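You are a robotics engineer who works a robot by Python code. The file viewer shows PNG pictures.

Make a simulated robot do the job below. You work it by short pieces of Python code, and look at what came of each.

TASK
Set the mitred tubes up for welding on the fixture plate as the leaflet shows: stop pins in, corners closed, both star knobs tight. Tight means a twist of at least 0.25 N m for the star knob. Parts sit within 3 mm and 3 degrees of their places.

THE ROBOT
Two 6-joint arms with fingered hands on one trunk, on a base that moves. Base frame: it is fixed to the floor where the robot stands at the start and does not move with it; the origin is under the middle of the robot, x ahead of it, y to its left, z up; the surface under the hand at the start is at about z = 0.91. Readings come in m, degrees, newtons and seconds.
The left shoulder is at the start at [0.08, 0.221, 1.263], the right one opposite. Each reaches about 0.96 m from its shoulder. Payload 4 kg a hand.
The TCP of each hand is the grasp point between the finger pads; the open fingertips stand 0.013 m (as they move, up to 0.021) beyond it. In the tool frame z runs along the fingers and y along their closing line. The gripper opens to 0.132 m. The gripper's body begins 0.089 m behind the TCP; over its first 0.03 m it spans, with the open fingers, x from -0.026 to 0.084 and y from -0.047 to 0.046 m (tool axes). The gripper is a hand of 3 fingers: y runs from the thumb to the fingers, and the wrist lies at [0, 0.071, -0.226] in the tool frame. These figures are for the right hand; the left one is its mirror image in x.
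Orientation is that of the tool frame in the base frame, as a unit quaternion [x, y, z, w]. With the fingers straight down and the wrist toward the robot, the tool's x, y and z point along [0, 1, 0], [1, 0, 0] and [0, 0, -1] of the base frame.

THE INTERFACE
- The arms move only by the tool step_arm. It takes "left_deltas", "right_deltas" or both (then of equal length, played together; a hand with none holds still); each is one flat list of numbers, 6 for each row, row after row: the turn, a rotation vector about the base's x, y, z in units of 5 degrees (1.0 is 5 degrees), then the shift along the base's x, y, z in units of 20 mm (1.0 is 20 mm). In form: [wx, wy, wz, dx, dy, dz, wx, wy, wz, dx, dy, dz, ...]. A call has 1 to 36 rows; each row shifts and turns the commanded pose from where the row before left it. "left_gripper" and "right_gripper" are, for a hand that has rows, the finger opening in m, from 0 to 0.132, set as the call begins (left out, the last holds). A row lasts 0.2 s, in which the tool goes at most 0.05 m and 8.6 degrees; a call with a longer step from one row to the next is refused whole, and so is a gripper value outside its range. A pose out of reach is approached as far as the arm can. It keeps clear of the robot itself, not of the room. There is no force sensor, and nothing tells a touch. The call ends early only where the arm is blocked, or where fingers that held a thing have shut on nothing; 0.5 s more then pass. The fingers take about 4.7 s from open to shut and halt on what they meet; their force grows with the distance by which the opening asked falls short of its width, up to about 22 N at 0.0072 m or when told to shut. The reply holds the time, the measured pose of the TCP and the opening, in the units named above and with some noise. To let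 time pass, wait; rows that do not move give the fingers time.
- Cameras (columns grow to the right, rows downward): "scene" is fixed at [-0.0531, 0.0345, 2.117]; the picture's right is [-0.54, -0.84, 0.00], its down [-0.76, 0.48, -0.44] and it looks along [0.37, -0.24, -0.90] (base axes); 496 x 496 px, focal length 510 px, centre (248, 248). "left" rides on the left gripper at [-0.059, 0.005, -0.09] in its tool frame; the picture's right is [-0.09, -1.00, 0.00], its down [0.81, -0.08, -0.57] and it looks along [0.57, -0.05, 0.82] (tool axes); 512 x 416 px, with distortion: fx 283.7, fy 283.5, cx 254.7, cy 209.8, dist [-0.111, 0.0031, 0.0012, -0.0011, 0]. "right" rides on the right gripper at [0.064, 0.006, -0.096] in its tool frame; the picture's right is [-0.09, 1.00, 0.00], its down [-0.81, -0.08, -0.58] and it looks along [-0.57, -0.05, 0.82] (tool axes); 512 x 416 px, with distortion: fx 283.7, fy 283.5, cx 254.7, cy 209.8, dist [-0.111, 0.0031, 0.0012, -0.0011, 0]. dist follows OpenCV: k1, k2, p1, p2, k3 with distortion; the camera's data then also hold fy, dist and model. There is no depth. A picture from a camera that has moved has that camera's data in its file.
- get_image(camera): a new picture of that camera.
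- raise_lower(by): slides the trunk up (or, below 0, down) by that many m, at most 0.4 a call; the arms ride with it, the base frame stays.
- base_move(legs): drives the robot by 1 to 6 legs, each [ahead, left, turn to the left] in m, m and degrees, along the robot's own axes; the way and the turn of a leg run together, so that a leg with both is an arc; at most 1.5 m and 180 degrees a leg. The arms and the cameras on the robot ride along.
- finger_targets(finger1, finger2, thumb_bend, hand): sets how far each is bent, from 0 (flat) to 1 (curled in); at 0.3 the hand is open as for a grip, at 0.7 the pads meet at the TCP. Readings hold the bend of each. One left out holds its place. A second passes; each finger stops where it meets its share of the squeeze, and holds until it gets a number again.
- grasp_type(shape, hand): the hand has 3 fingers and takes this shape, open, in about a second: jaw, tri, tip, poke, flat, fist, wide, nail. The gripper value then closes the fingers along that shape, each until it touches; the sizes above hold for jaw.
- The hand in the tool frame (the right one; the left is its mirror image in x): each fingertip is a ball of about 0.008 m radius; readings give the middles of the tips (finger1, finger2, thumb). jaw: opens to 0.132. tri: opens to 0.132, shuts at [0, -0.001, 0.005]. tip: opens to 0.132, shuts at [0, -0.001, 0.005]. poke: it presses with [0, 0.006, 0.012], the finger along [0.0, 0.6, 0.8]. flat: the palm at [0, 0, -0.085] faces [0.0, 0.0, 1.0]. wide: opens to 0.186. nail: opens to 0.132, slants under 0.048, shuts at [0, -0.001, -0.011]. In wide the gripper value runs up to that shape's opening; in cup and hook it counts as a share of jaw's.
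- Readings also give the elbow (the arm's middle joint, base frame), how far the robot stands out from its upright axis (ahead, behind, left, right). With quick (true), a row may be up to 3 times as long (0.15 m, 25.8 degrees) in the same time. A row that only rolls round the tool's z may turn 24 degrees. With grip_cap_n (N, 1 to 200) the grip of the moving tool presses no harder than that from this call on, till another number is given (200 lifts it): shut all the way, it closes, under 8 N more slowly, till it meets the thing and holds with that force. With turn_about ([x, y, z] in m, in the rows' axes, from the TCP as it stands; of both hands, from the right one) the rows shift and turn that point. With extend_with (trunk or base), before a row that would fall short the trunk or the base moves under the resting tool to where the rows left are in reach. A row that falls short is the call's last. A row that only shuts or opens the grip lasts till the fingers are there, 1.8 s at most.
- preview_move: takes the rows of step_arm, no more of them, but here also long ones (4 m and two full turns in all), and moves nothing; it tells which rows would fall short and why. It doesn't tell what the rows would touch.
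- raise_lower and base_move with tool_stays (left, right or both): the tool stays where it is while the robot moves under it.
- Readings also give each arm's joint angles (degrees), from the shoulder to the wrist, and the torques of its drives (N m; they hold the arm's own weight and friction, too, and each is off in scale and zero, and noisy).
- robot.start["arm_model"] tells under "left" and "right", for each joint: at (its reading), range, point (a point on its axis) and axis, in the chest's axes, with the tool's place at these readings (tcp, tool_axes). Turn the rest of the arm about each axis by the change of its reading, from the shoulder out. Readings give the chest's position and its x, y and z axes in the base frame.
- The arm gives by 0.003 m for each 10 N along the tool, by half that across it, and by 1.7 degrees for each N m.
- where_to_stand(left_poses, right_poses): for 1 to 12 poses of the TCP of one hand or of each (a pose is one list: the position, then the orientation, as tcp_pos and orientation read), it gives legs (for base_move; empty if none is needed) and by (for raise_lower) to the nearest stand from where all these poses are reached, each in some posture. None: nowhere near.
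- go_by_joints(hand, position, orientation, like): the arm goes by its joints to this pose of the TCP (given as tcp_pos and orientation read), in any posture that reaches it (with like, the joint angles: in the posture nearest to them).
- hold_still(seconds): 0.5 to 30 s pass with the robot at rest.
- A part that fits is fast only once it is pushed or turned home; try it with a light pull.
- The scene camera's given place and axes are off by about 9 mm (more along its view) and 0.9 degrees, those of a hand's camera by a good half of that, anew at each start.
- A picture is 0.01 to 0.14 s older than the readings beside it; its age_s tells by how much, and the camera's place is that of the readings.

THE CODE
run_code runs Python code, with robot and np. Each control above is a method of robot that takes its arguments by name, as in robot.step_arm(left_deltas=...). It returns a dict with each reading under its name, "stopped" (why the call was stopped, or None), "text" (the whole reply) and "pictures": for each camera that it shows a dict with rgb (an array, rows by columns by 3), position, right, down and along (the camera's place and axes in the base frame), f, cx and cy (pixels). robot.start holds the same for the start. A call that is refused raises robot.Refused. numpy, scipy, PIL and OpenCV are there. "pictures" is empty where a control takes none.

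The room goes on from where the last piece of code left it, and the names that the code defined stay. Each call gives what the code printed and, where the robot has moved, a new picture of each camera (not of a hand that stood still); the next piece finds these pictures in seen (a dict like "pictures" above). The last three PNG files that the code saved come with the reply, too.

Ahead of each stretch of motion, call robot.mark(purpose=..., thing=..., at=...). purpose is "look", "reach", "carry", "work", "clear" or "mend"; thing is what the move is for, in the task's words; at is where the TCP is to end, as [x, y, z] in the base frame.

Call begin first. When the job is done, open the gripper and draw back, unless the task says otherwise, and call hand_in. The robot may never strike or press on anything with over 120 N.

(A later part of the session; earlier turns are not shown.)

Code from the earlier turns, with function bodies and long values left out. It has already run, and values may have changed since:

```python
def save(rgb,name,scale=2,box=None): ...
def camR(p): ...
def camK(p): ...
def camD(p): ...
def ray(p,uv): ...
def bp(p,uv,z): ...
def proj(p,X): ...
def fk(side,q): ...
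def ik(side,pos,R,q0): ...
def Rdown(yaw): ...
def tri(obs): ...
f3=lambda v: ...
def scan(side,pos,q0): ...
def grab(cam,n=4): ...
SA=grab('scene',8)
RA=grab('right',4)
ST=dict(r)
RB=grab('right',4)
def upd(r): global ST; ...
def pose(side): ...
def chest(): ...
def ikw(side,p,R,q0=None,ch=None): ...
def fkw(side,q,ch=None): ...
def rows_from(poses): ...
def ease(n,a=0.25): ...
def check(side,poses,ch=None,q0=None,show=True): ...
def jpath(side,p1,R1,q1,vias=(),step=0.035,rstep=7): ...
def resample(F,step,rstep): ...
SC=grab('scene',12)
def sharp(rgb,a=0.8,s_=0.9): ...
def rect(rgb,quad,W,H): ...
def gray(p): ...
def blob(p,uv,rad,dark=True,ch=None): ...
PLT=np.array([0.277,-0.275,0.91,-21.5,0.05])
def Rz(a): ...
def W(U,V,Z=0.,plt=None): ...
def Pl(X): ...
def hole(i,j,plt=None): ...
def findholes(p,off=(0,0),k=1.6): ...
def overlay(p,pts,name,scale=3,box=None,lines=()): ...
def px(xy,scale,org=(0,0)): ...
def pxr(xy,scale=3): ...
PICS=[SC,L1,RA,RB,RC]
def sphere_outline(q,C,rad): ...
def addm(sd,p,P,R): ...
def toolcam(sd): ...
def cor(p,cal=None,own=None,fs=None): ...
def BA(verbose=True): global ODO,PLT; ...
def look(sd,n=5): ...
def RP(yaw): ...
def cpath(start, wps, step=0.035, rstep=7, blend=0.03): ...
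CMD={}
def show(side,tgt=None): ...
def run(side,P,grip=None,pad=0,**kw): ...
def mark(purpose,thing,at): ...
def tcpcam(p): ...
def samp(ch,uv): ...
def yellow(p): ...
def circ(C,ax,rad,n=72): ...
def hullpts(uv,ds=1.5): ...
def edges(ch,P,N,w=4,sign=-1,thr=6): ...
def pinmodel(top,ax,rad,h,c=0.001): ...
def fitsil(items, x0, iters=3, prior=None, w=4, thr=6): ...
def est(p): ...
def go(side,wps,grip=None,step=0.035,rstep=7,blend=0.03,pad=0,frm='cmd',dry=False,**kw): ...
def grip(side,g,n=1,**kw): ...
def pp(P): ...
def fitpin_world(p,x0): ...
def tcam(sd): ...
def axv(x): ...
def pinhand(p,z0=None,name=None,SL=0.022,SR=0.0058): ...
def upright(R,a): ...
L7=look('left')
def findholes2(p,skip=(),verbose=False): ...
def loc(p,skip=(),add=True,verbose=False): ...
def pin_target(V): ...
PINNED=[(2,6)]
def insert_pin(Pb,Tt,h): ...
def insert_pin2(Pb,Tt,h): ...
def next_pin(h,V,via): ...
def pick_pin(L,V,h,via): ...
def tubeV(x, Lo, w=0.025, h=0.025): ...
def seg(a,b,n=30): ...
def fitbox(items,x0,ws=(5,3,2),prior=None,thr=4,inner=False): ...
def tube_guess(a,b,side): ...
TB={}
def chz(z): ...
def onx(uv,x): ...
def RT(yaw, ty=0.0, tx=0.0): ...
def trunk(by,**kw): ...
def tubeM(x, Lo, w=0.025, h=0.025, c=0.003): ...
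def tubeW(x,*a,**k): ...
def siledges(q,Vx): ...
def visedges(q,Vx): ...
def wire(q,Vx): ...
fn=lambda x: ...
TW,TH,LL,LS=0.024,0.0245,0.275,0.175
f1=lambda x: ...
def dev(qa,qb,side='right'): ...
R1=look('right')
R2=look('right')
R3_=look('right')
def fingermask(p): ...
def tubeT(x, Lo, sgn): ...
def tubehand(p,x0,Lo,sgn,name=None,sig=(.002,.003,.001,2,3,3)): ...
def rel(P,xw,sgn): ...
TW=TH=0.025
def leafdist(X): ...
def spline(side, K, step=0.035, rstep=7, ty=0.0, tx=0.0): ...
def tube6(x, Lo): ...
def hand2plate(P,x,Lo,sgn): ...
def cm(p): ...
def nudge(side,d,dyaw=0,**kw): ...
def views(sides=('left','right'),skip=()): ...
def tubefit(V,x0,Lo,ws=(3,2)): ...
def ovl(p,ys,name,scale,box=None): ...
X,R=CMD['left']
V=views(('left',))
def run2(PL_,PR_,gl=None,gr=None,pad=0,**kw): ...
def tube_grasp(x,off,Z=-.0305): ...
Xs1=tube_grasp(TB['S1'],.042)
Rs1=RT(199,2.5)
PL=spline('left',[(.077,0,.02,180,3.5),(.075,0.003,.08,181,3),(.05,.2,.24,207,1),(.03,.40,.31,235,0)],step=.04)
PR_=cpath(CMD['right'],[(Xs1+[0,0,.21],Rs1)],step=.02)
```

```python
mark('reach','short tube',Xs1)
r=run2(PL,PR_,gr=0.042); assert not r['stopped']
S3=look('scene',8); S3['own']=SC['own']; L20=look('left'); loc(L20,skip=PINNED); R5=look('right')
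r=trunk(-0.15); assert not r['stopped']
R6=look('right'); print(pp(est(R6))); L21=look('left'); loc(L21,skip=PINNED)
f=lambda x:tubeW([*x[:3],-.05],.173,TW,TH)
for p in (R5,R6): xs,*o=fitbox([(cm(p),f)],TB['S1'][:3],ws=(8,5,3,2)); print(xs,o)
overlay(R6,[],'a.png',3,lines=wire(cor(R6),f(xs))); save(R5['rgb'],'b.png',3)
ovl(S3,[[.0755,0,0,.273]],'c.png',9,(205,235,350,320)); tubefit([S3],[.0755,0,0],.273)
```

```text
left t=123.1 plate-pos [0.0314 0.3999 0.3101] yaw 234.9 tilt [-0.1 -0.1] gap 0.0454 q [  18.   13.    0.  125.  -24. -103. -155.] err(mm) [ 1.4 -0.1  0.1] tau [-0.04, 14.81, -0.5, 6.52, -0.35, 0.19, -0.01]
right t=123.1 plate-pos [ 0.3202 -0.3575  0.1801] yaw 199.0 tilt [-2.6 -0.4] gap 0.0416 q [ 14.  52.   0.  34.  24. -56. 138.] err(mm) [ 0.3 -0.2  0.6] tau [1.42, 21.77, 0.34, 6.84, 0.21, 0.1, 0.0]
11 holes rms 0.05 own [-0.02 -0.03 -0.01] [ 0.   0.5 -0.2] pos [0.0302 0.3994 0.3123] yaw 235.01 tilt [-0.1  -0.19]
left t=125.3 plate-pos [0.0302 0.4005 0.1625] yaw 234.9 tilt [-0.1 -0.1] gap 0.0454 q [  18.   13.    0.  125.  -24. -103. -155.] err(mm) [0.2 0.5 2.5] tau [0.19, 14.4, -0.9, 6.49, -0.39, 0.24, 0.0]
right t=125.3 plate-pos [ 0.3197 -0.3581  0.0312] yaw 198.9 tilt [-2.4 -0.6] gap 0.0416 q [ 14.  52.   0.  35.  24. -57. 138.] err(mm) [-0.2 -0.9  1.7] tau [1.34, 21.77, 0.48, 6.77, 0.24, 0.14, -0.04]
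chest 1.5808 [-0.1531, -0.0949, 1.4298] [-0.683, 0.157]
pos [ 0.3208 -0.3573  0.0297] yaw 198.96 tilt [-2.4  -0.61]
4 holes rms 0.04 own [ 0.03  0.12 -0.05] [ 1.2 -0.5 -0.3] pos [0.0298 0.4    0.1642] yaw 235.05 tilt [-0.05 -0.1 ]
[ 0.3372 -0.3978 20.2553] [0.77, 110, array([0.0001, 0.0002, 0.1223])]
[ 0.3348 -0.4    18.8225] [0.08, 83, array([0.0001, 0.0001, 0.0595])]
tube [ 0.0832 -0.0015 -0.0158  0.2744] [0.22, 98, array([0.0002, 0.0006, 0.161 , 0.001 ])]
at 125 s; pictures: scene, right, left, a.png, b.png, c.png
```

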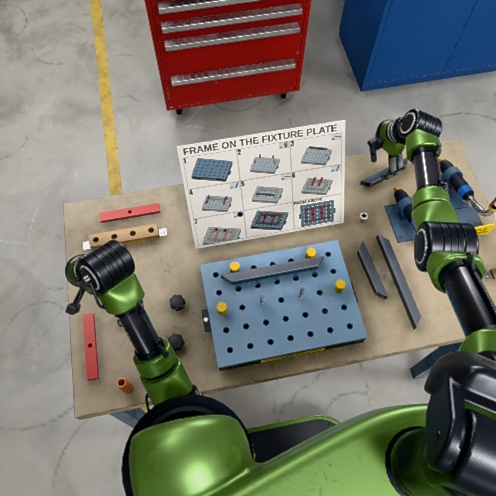

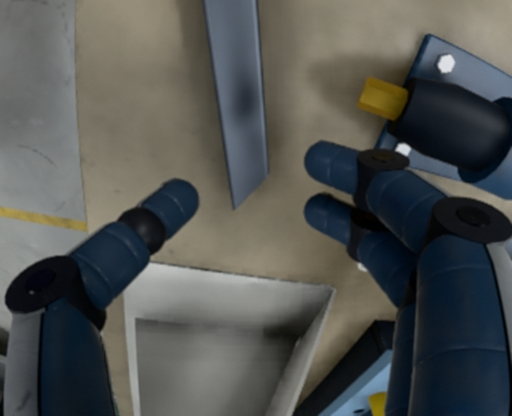

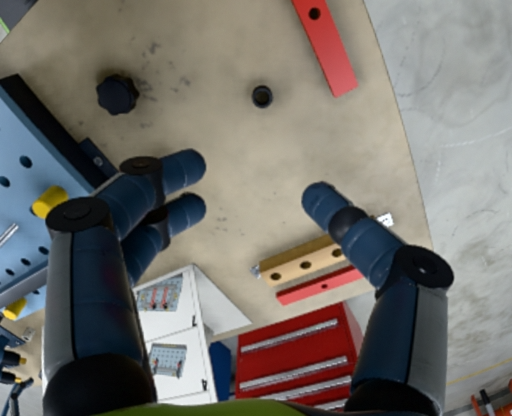

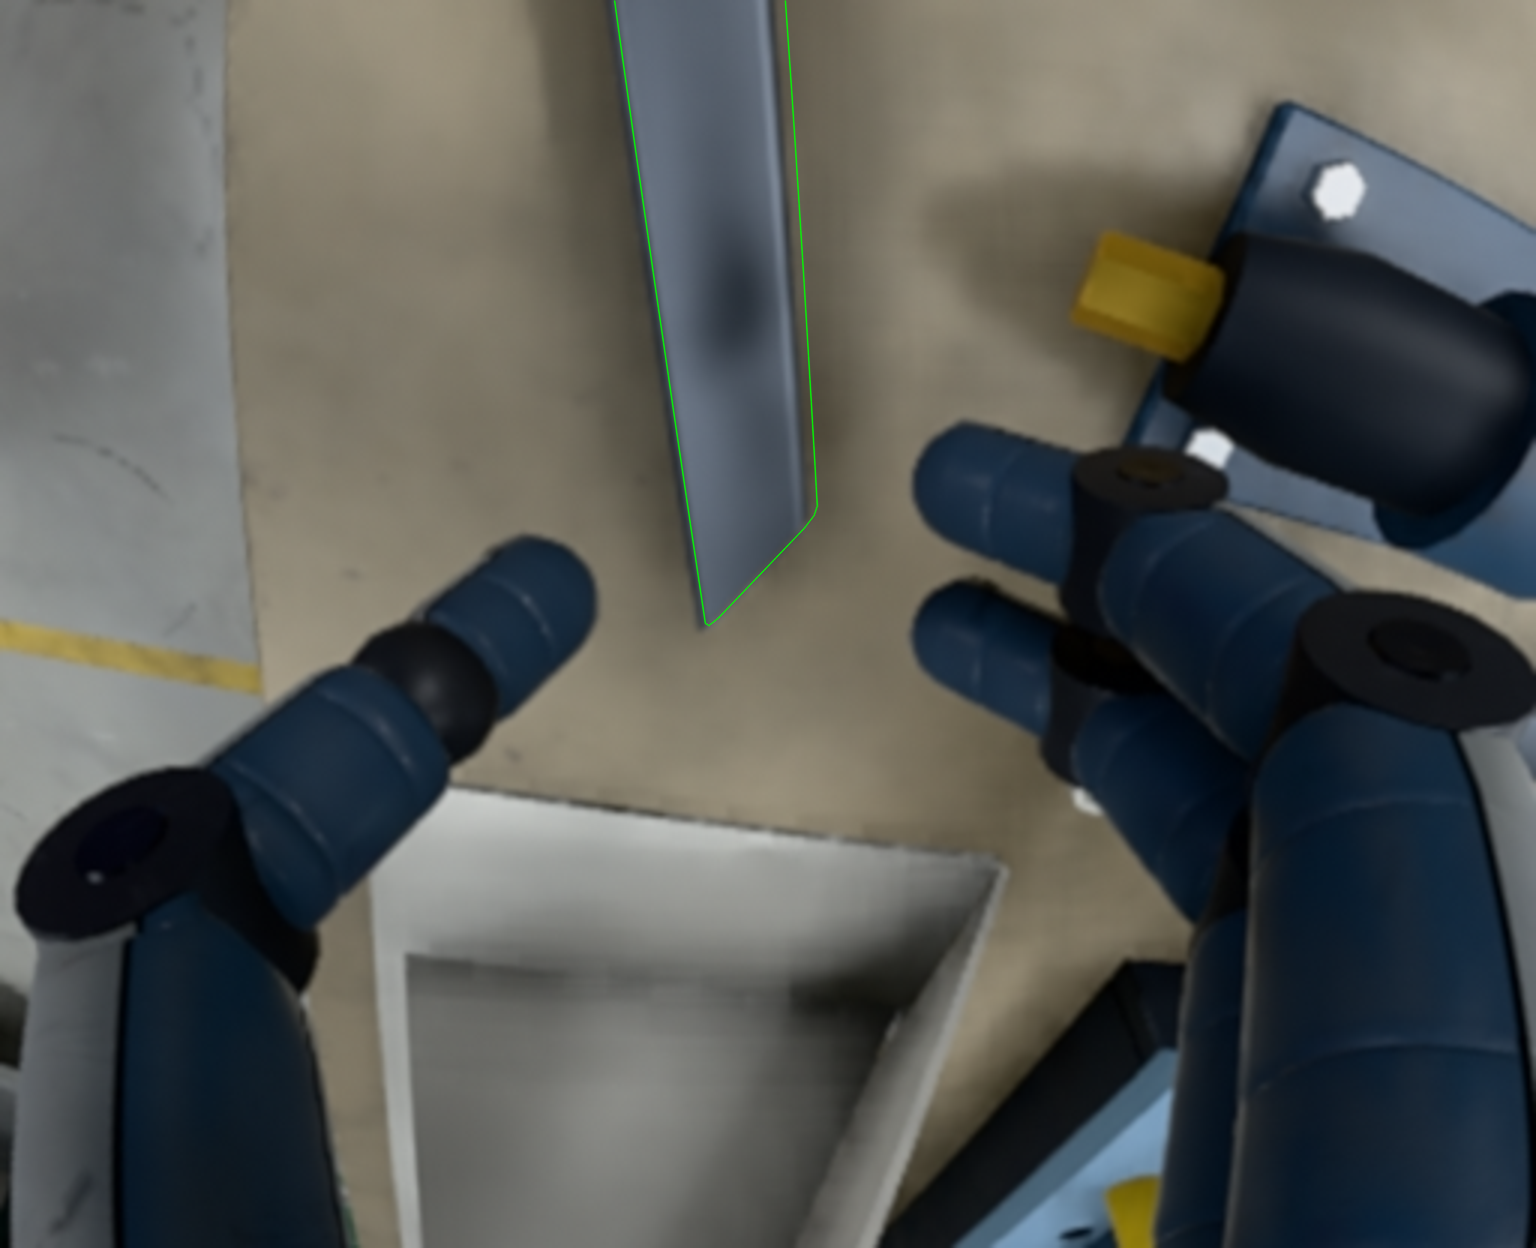

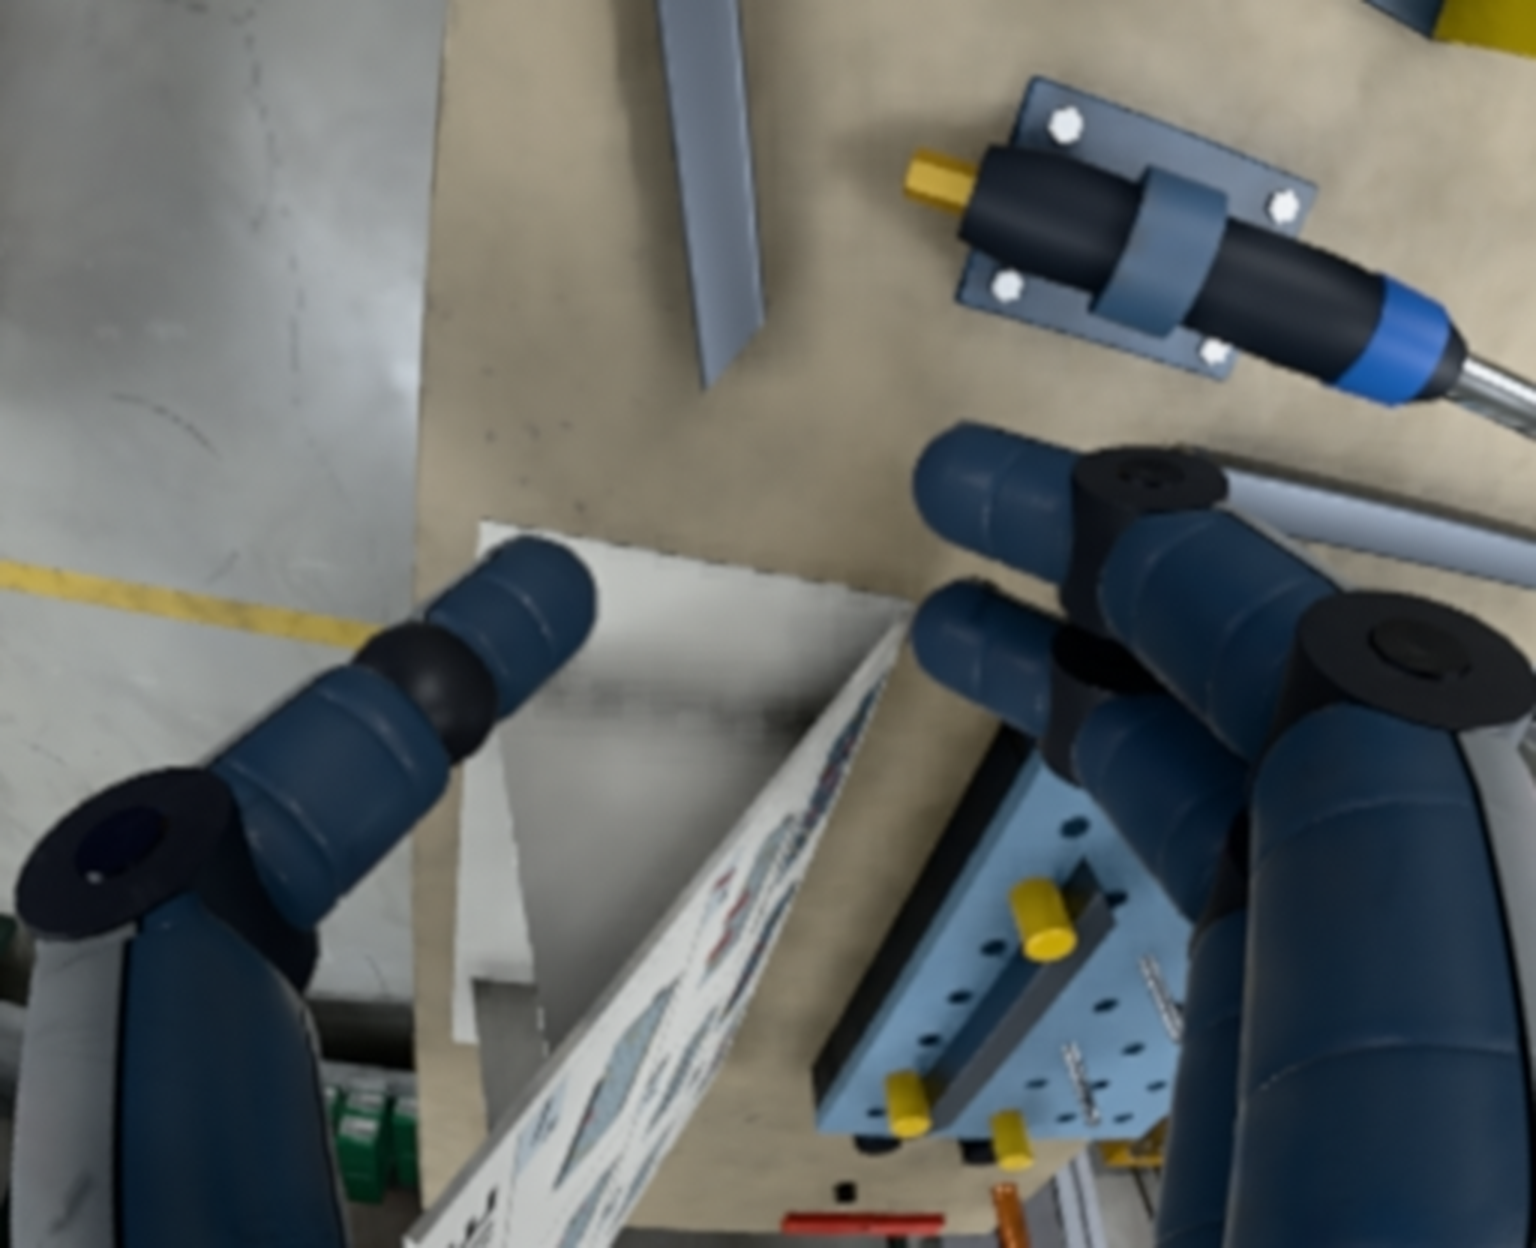

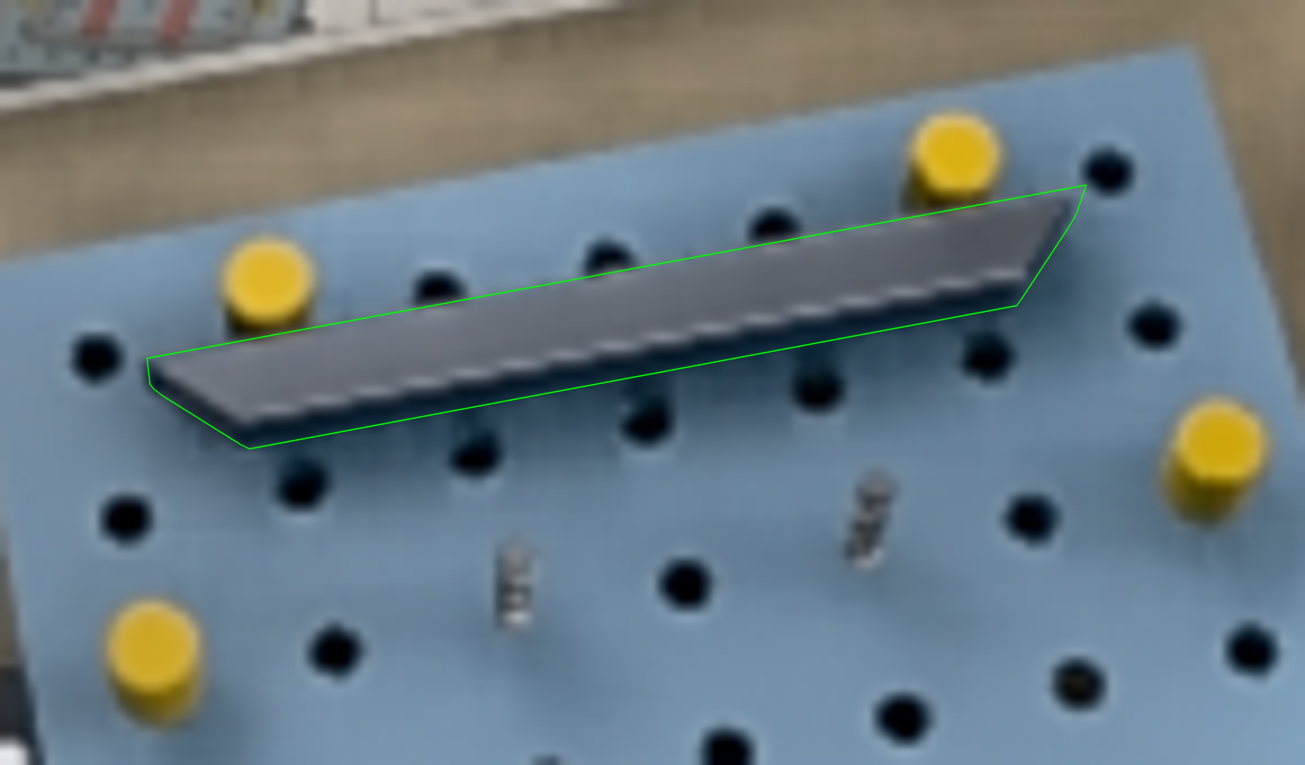

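```python
B1=tri([(cor(R6),px((1090,277),3)),(cor(R5),px((911,172),3)),(cor(SC),px((1188,564),3))]); B2=tri([(cor(R6),px((1200,318),3)),(cor(R5),px((975,192),3))]); B3=tri([(cor(R5),px((1392,340),3)),(cor(R1),px((1012,45),3)),(cor(SC),px((1250,668),3))])
print(Pl(B1),Pl(B2),Pl(B3))
def handballs(P,gap,side):
    o=[]; sx=1 if side=='right' else -1
    for t in([.012,gap/2+.008,.005],[-.012,gap/2+.008,.005],[0,-gap/2-.009,.004]):
        t=np.array(t); sg=np.sign(t[1]); a=abs(t[1])
        ch=[(t,.008),(np.array([t[0],sg*(.018+.85*a),-.012]),.0105),(np.array([t[0],sg*(.038+.45*a),-.046]),.013),(np.array([t[0],sg*.032,-.09]),.014)]
        for (A,ra),(B,rb) in zip(ch[:-1],ch[1:]):
            for u in np.linspace(0,1,6): o.append([*(A*(1-u)+B*u),ra*(1-u)+rb*u])
    for y in(-.02,0,.02): o.append([0,y,-.115,.032])
    o+=[[sx*.07,.006,-.108,.022],[0,.0,-.145,.042],[0,.035,-.185,.047],[0,.071,-.226,.06]]
    o=np.array(o); return P[0]+o[:,:3]@P[1].T,o[:,3]
def clear(P,gap,side,caps):
    C,rr=handballs(P,gap,side); out={}
    for k,(A,B,rad) in caps.items():
        t=np.clip((C-A)@(B-A)/((B-A)@(B-A)),0,1); out[k]=round(float((np.linalg.norm(C-A-t[:,None]*(B-A),axis=1)-rr-rad).min()),4)
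    return out
TORCH={'brass':(B1+(B2-B1)*.15,B2,.0075),'body':(B2+(B3-B2)*.08,B3,.018),'neck':(B3,W(.045,-.40,.065),.008),'neck2':(W(.045,-.40,.065),W(.024,-.40,.10),.008),'collar':(W(.024,-.40,.105),W(.024,-.40,.118),.014),'tip':(W(.024,-.40,.118),W(.024,-.40,.16),.007)}
PG=(est(R6)[0]-[0,0,.0605],est(R6)[1]); print(clear(PG,.042,'right',TORCH))
```

```text
[ 0.2718 -0.4    -0.0209] [ 0.2498 -0.3992 -0.0207] [ 0.1252 -0.3972  0.0351]
{'brass': 0.0063, 'body': 0.0176, 'neck': 0.1296, 'neck2': 0.1885, 'collar': 0.1792, 'tip': 0.1762}
at 125 s; pictures: none, as the robot has not moved
```

```python
r=trunk(-0.061); assert not r['stopped']
R7=look('right'); print(pp(est(R7)))
overlay(R7,[],'a.png',2,lines=wire(cor(R7),f([.336,-.3995,18.9])))
grip('right',0.0)
R8=look('right'); print(pp(est(R8)))
```

```text
left t=126.5 plate-pos [0.0306 0.4007 0.1026] yaw 234.9 tilt [-0.  -0.2] gap 0.0454 q [  18.   13.    0.  125.  -24. -103. -155.] err(mm) [0.6 0.7 3.6] tau [-0.59, 15.34, -1.25, 6.15, -0.35, 0.17, 0.07]
right t=126.5 plate-pos [ 0.319  -0.3569 -0.0303] yaw 199.0 tilt [-2.6 -0.4] gap 0.0416 q [ 14.  52.   0.  34.  24. -56. 138.] err(mm) [-0.9  0.4  1.2] tau [1.47, 22.35, 0.29, 6.54, 0.35, 0.22, -0.08]
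chest 1.4298 [-0.1517, -0.0949, 1.3697] [-0.622, 0.218]
pos [ 0.3212 -0.3565 -0.0318] yaw 199.00 tilt [-2.58 -0.49]
right t=128.2 plate-pos [ 0.3189 -0.3578 -0.0309] yaw 199.1 tilt [-2.8 -0.5] gap 0.0223 q [ 14.  52.   0.  34.  24. -56. 138.] err(mm) [-1.  -0.5  0.6] tau [1.62, 22.69, 0.38, 7.27, 0.32, 0.29, -0.1]
[[0.0121, 0.0189, 0.0049], [-0.0112, 0.0184, 0.0053], [0.0002, -0.0172, 0.0023]]
pos [ 0.319  -0.3563 -0.0323] yaw 199.09 tilt [-2.68 -0.64]
at 128 s; pictures: scene, right, left, a.png
```

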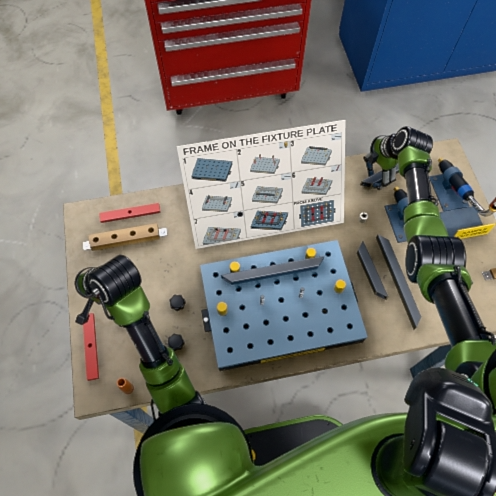

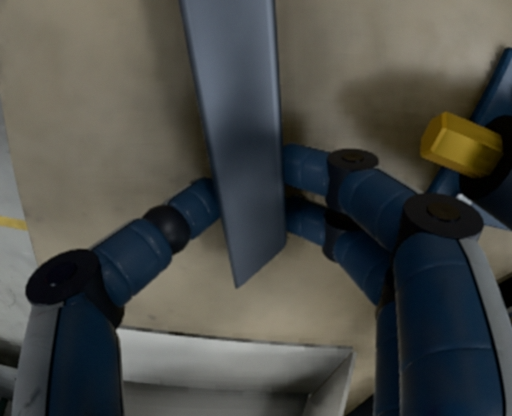

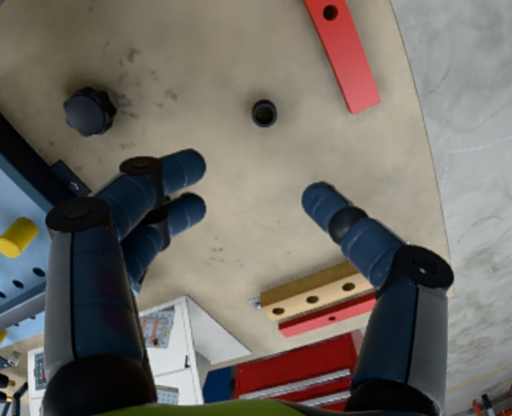

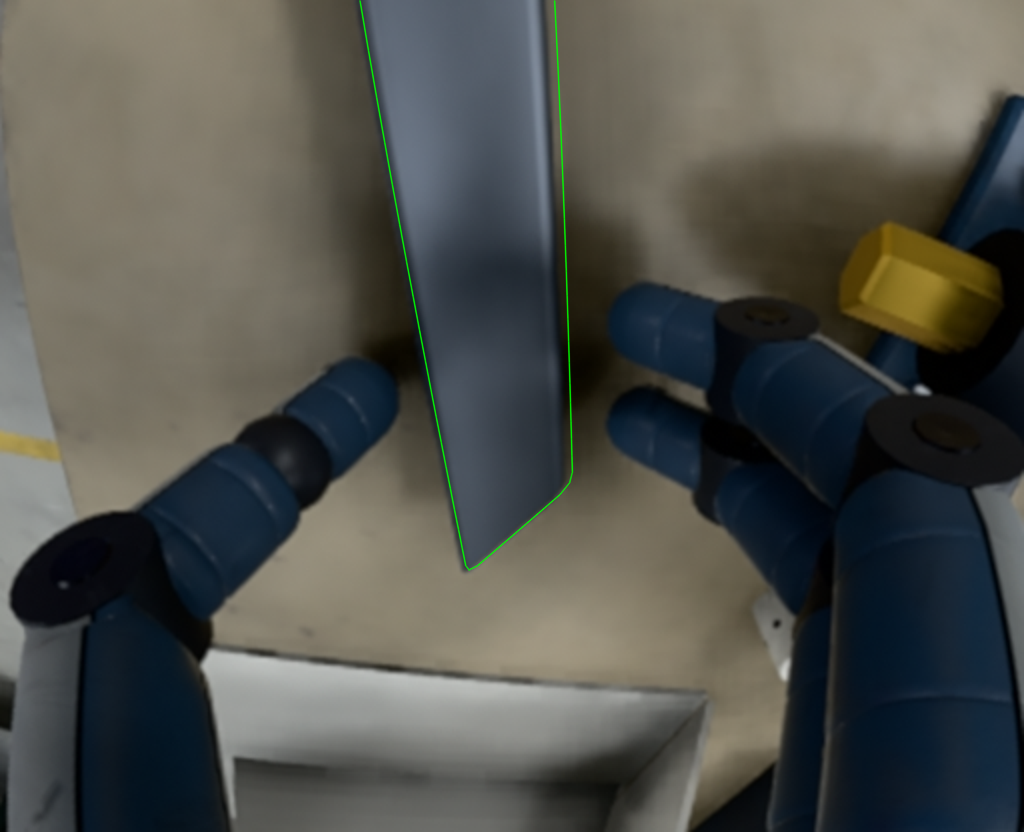

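```python
mark('carry','short tube',W(-.045,.1255,.018))
nudge('right',[(0,0,.025)],step=.008)
R9=look('right')
x0=rel(est(R7),[.336,-.3995,18.9,-.05],-1); x0[1]=0; print(x0)
sg=(.0003,.003,.0005,.3,3,3)
xa=tubehand(R8,x0,.173,-1,sig=sg); xb=tubehand(R9,x0,.173,-1,'a.png',sig=sg)
assert abs(xb[4]-xa[4])<3 and ST['right_finger_gap']>0.019
r=trunk(0.19); R10=look('right'); xc=tubehand(R10,x0,.173,-1,'b.png',sig=sg)
```

```text
right n 4 err 0.0000 margins [ 93.  71.  29. 140.  55.  32.] qend [ 14.  52.   0.  38.  23. -60. 140.] elbow zmin 1.17
right t=129.7 plate-pos [ 0.3184 -0.3577 -0.0056] yaw 199.0 tilt [-2.3 -0.7] gap 0.0224 q [ 14.  50.   0.  42.  23. -62. 141.] err(mm) [-1.5 -0.4  0.9] tau [1.39, 24.24, 0.32, 7.69, 0.19, 0.3, -0.11]
[0.0456 0.     0.0054 2.6005 0.3919 0.0965]
in hand [ 0.0354 -0.0007  0.015   2.233  -1.4044 -0.7157] [0.15, 140, array([0.0005, 0.0001, 0.0002, 0.3362, 0.3569, 0.0636])]
in hand [ 0.0417 -0.001   0.0123  1.5687 -6.9778 -0.62  ] [0.15, 146, array([0.0003, 0.0001, 0.0002, 0.6428, 0.3208, 0.0808])]
Traceback (most recent call last):
  File "code52", line 8, in <module>
    assert abs(xb[4]-xa[4])<3 and ST['right_finger_gap']>0.019
           ^^^^^^^^^^^^^^^^^^^^^^^^^^^^^^^^^^^^^^^^^^^^^^^^^^^
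AssertionError
at 130 s; pictures: scene, right, a.png
```

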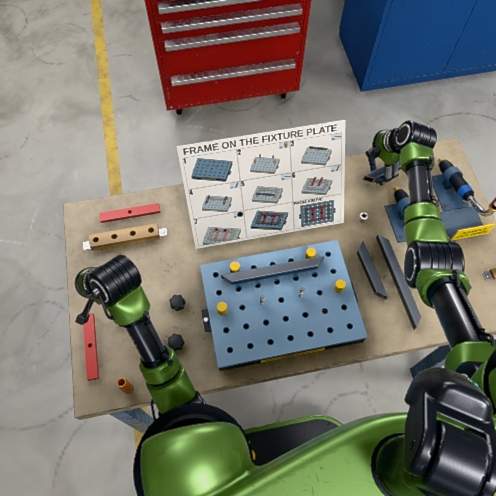

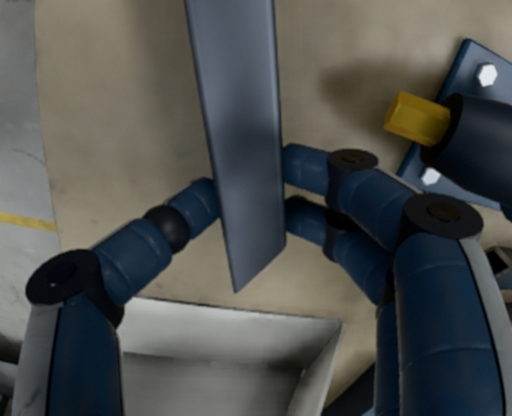

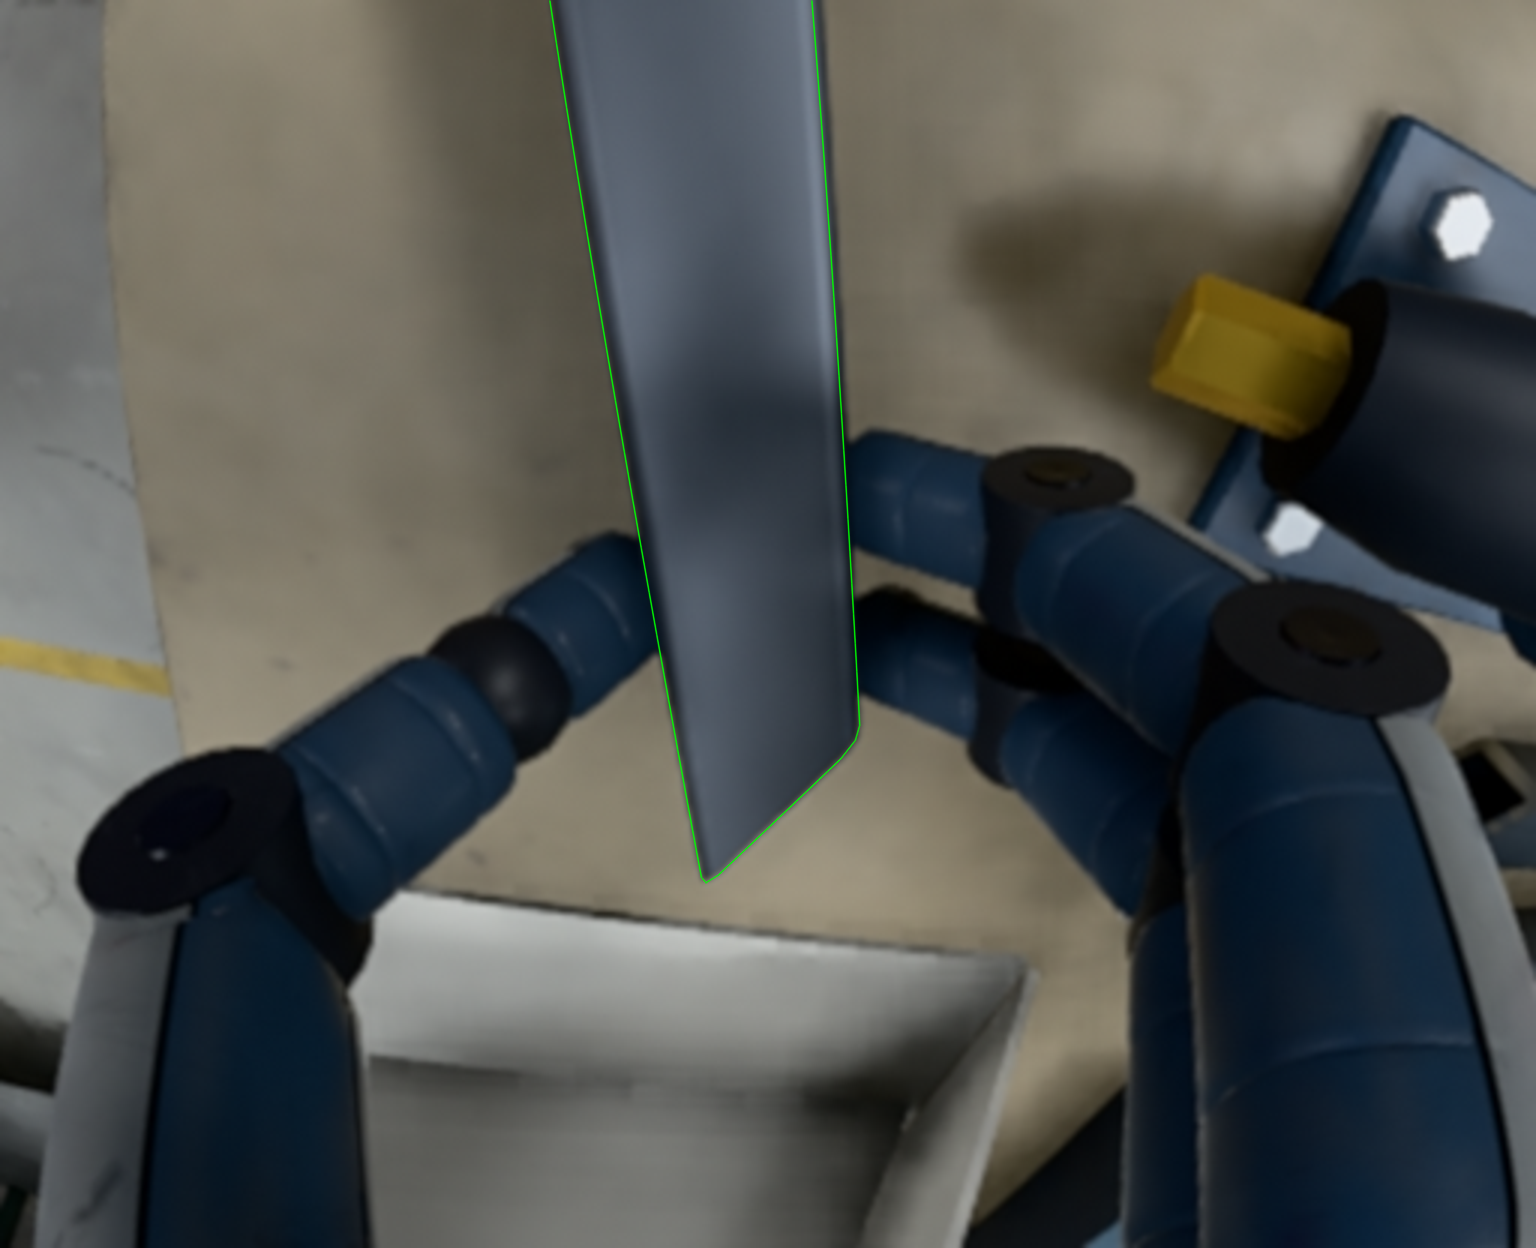

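```python
r=upd(robot.hold_still(seconds=1.5)); show('right'); print(ST['right_fingertips'],R9['tips'].tolist())
R10=look('right'); xc=tubehand(R10,x0,.173,-1,sig=sg)
save(np.concatenate([p['rgb'][0:310,160:330] for p in(R8,R9,R10)],1),'a.png',3)
```

```text
right t=131.2 plate-pos [ 0.318  -0.3577 -0.0059] yaw 199.0 tilt [-2.3 -0.7] gap 0.0224 q [ 14.  50.   0.  42.  23. -62. 141.] tau [1.26, 24.04, 0.34, 7.96, 0.27, 0.4, -0.12]
[[0.0121, 0.0189, 0.0049], [-0.0112, 0.0184, 0.0053], [0.0002, -0.0172, 0.0023]] [[0.0121, 0.0189, 0.0049], [-0.0112, 0.0184, 0.0053], [0.0002, -0.0172, 0.0023]]
in hand [ 0.0418 -0.0009  0.0124  1.4742 -7.0829 -0.6205] [0.14, 146, array([0.0003, 0.0001, 0.0002, 0.6395, 0.3196, 0.081 ])]
at 131 s; pictures: scene, a.png
```

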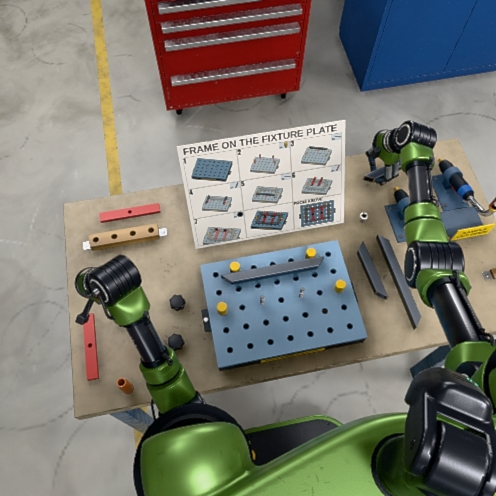

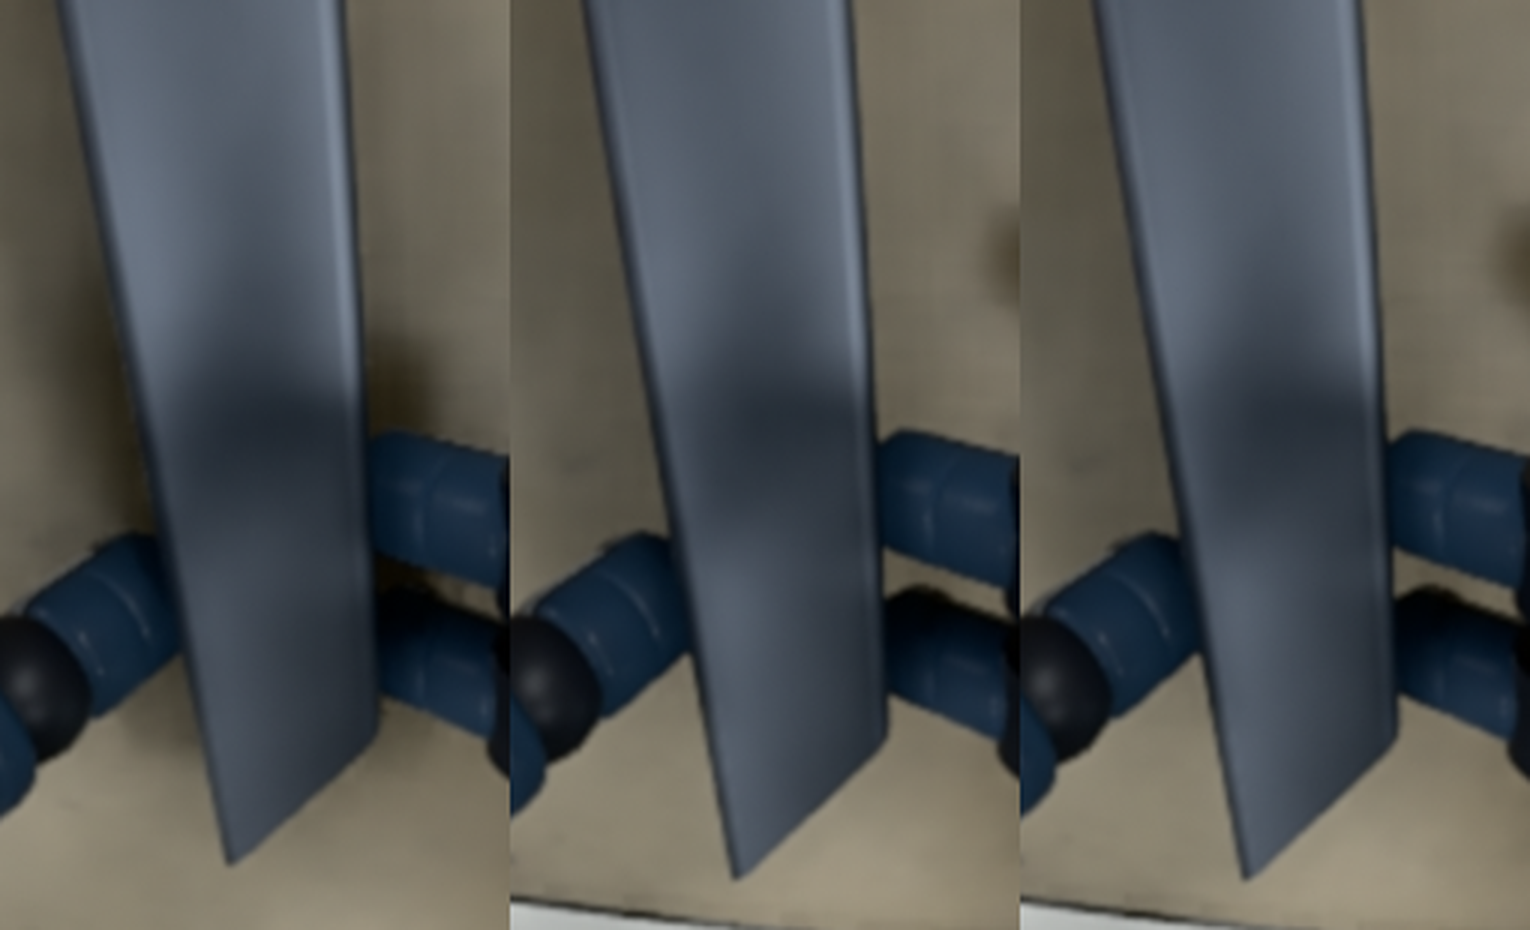

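```python
r=trunk(0.18); assert not r['stopped']
R11=look('right'); xc=tubehand(R11,x0,.173,-1,sig=sg); S4=look('scene',6); S4['own']=SC['own']
CMD['right']=(est(R11)[0],CMD['right'][1]); print(pp(CMD['right']))
xS1=np.array([.0455,-.0005,.009,2.3,-4.5,-.5]); Vt=tubeT(xS1,.173,-1)[0]
p=Pl(CMD['right'][0])
PR_=spline('right',[(*p,199,2.5,0),(.17,-.25,.17,222,2.5,2),(.02,-.05,.13,255,2.5,4),(-.055,.108,.095,270,2.5,4.5),(-.058,.116,.06,270,2.5,4.5),(-.058,.117,.028,270,2.5,4.5)],step=.025)
check('right',PR_); print(hand2plate(PR_[-1],xS1,.173,-1))
print(min(leafdist(p+Vt@R.T) for p,R in PR_),min(leafdist(handballs(P,.022,'right')[0]) for P in PR_),min(min(clear(P,.022,'right',TORCH).values()) for P in PR_))
print(np.array([[*Pl(p),Pl(p+Vt@R.T)[:,2].min()] for p,R in PR_[::3]]))
print(robot.preview_move(right_deltas=rows_from(PR_)[:216])['text'])
```

```text
left t=133.8 plate-pos [0.029  0.3991 0.2807] yaw 235.0 tilt [-0.1 -0.1] gap 0.0454 q [  18.   12.    0.  125.  -24. -103. -155.] err(mm) [-1.  -0.9  1.7] tau [-0.75, 15.41, -1.02, 6.25, -0.34, 0.08, -0.01]
right t=133.8 plate-pos [ 0.3171 -0.3573  0.1737] yaw 199.0 tilt [-2.3 -0.7] gap 0.0228 q [ 14.  50.   0.  42.  23. -62. 141.] err(mm) [-2.8 -0.   0.2] tau [1.27, 23.57, 0.36, 8.38, 0.26, 0.36, -0.11]
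chest 1.3697 [-0.1529, -0.0955, 1.5491] [-0.802, 0.038]
in hand [ 0.0444 -0.0005  0.0098  2.3536 -6.6533 -0.3444] [0.16, 147, array([0.0005, 0.0001, 0.0001, 0.3178, 0.3865, 0.0826])]
pos [ 0.3174 -0.3556  0.1736] yaw 199.00 tilt [-2.36 -0.81]
right n 31 err 0.0000 margins [ 65.  67.  37. 134.  25.  31.] qend [-42.   3.   0.  91.  27. -67. 126.] elbow zmin 1.17
[-0.0119  0.1172  0.0226 90.4915  0.2194  0.0118]
0.08009710300095854 0.09117528317781234 0.1516
[[ 0.3174 -0.3556  0.1736  0.1455]
 [ 0.2933 -0.3419  0.1735  0.1462]
 [ 0.2436 -0.31    0.1727  0.1469]
 [ 0.1807 -0.26    0.1705  0.1466]
 [ 0.125  -0.2019  0.1641  0.1419]
 [ 0.0765 -0.1388  0.1506  0.13  ]
 [ 0.0333 -0.0723  0.1349  0.1155]
 [-0.0052 -0.0024  0.1228  0.1042]
 [-0.0389  0.0701  0.1119  0.0937]
 [-0.0576  0.1147  0.0719  0.0539]
 [-0.058   0.117   0.0338  0.0158]]
every row is in reach
right fingertips at the last pose, as now bent (base frame): [[0.258, -0.163, 0.936], [0.236, -0.154, 0.934], [0.26, -0.125, 0.935]]
at 134 s; pictures: scene, right, left
```

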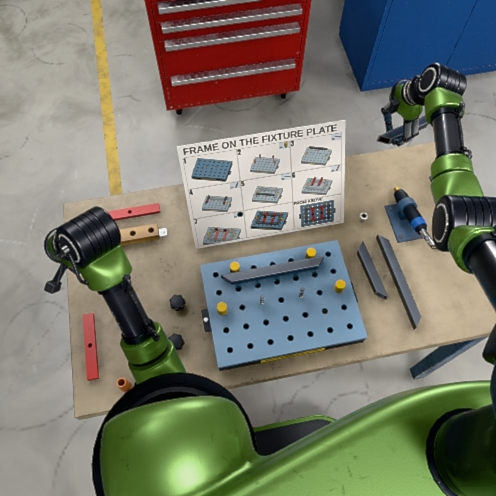

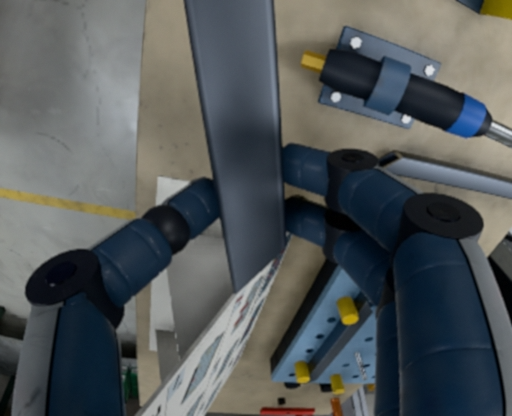

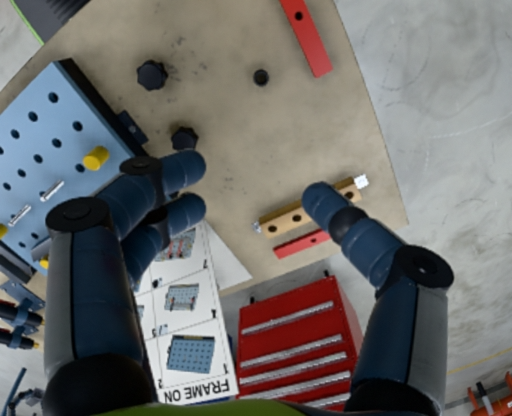

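```python
PR_=spline('right',[(*Pl(CMD['right'][0]),199,2.5,0),(.17,-.25,.17,222,2.5,2),(.02,-.05,.13,255,2.5,4),(-.062,.108,.095,269.6,2.5,5),(-.066,.116,.06,269.6,2.5,5),(-.065,.117,.029,269.6,2.5,5)],step=.025)
assert check('right',PR_)
r=run('right',PR_,pad=2)
V=views(); Lv,Rv,Sv=V; PICS.append(Rv)
y0=hand2plate(est(Rv),xS1,.173,-1); print(y0)
f=lambda x:tube6(x,.173)
y,*o=fitbox([(cm(p),f) for p in V],y0,ws=(3,2),prior=lambda x:np.tile((x-y0)/[.002,.002,.002,1,.5,2]*.2,4)); print(y,o)
overlay(Sv,[],'a.png',8,(195,240,330,360),lines=wire(cor(Sv),f(y)));overlay(Lv,[],'b.png',8,(0,80,170,260),lines=wire(cor(Lv),f(y)));overlay(Rv,[],'c.png',3,lines=wire(cor(Rv),f(y)));
```

```text
right n 31 err 0.0000 margins [ 64.  67.  37. 134.  25.  31.] qend [-43.   2.   0.  92.  26. -67. 127.] elbow zmin 1.17
right t=141.3 plate-pos [-0.065   0.1143  0.0283] yaw 269.4 tilt [ 4.6 -2.6] gap 0.0227 q [-43.   2.   0.  93.  26. -67. 127.] err(mm) [ 0.  -2.7 -0.7] tau [1.77, 10.64, 0.33, 7.84, 0.36, 0.35, -0.19]
4 holes rms 0.06 own [-0.04  0.01 -0.06] [ 0.4  0.1 -0.6] pos [0.0293 0.4006 0.2806] yaw 235.07 tilt [-0.08 -0.29]
3 holes rms 0.07 own [-0.02 -0.05  0.  ] [1.3 0.9 0.1] pos [-0.0652  0.1145  0.029 ] yaw 269.34 tilt [ 4.6  -2.67]
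[-0.0191  0.1143  0.0237 89.938   0.3546 -0.1183]
[-0.0216  0.1146  0.0223 89.6912  2.2075  1.1796] [0.24, 300, array([0.0001, 0.0001, 0.0002, 0.0568, 0.4967, 0.2024])]
at 141 s; pictures: scene, right, a.png, b.png, c.png
```

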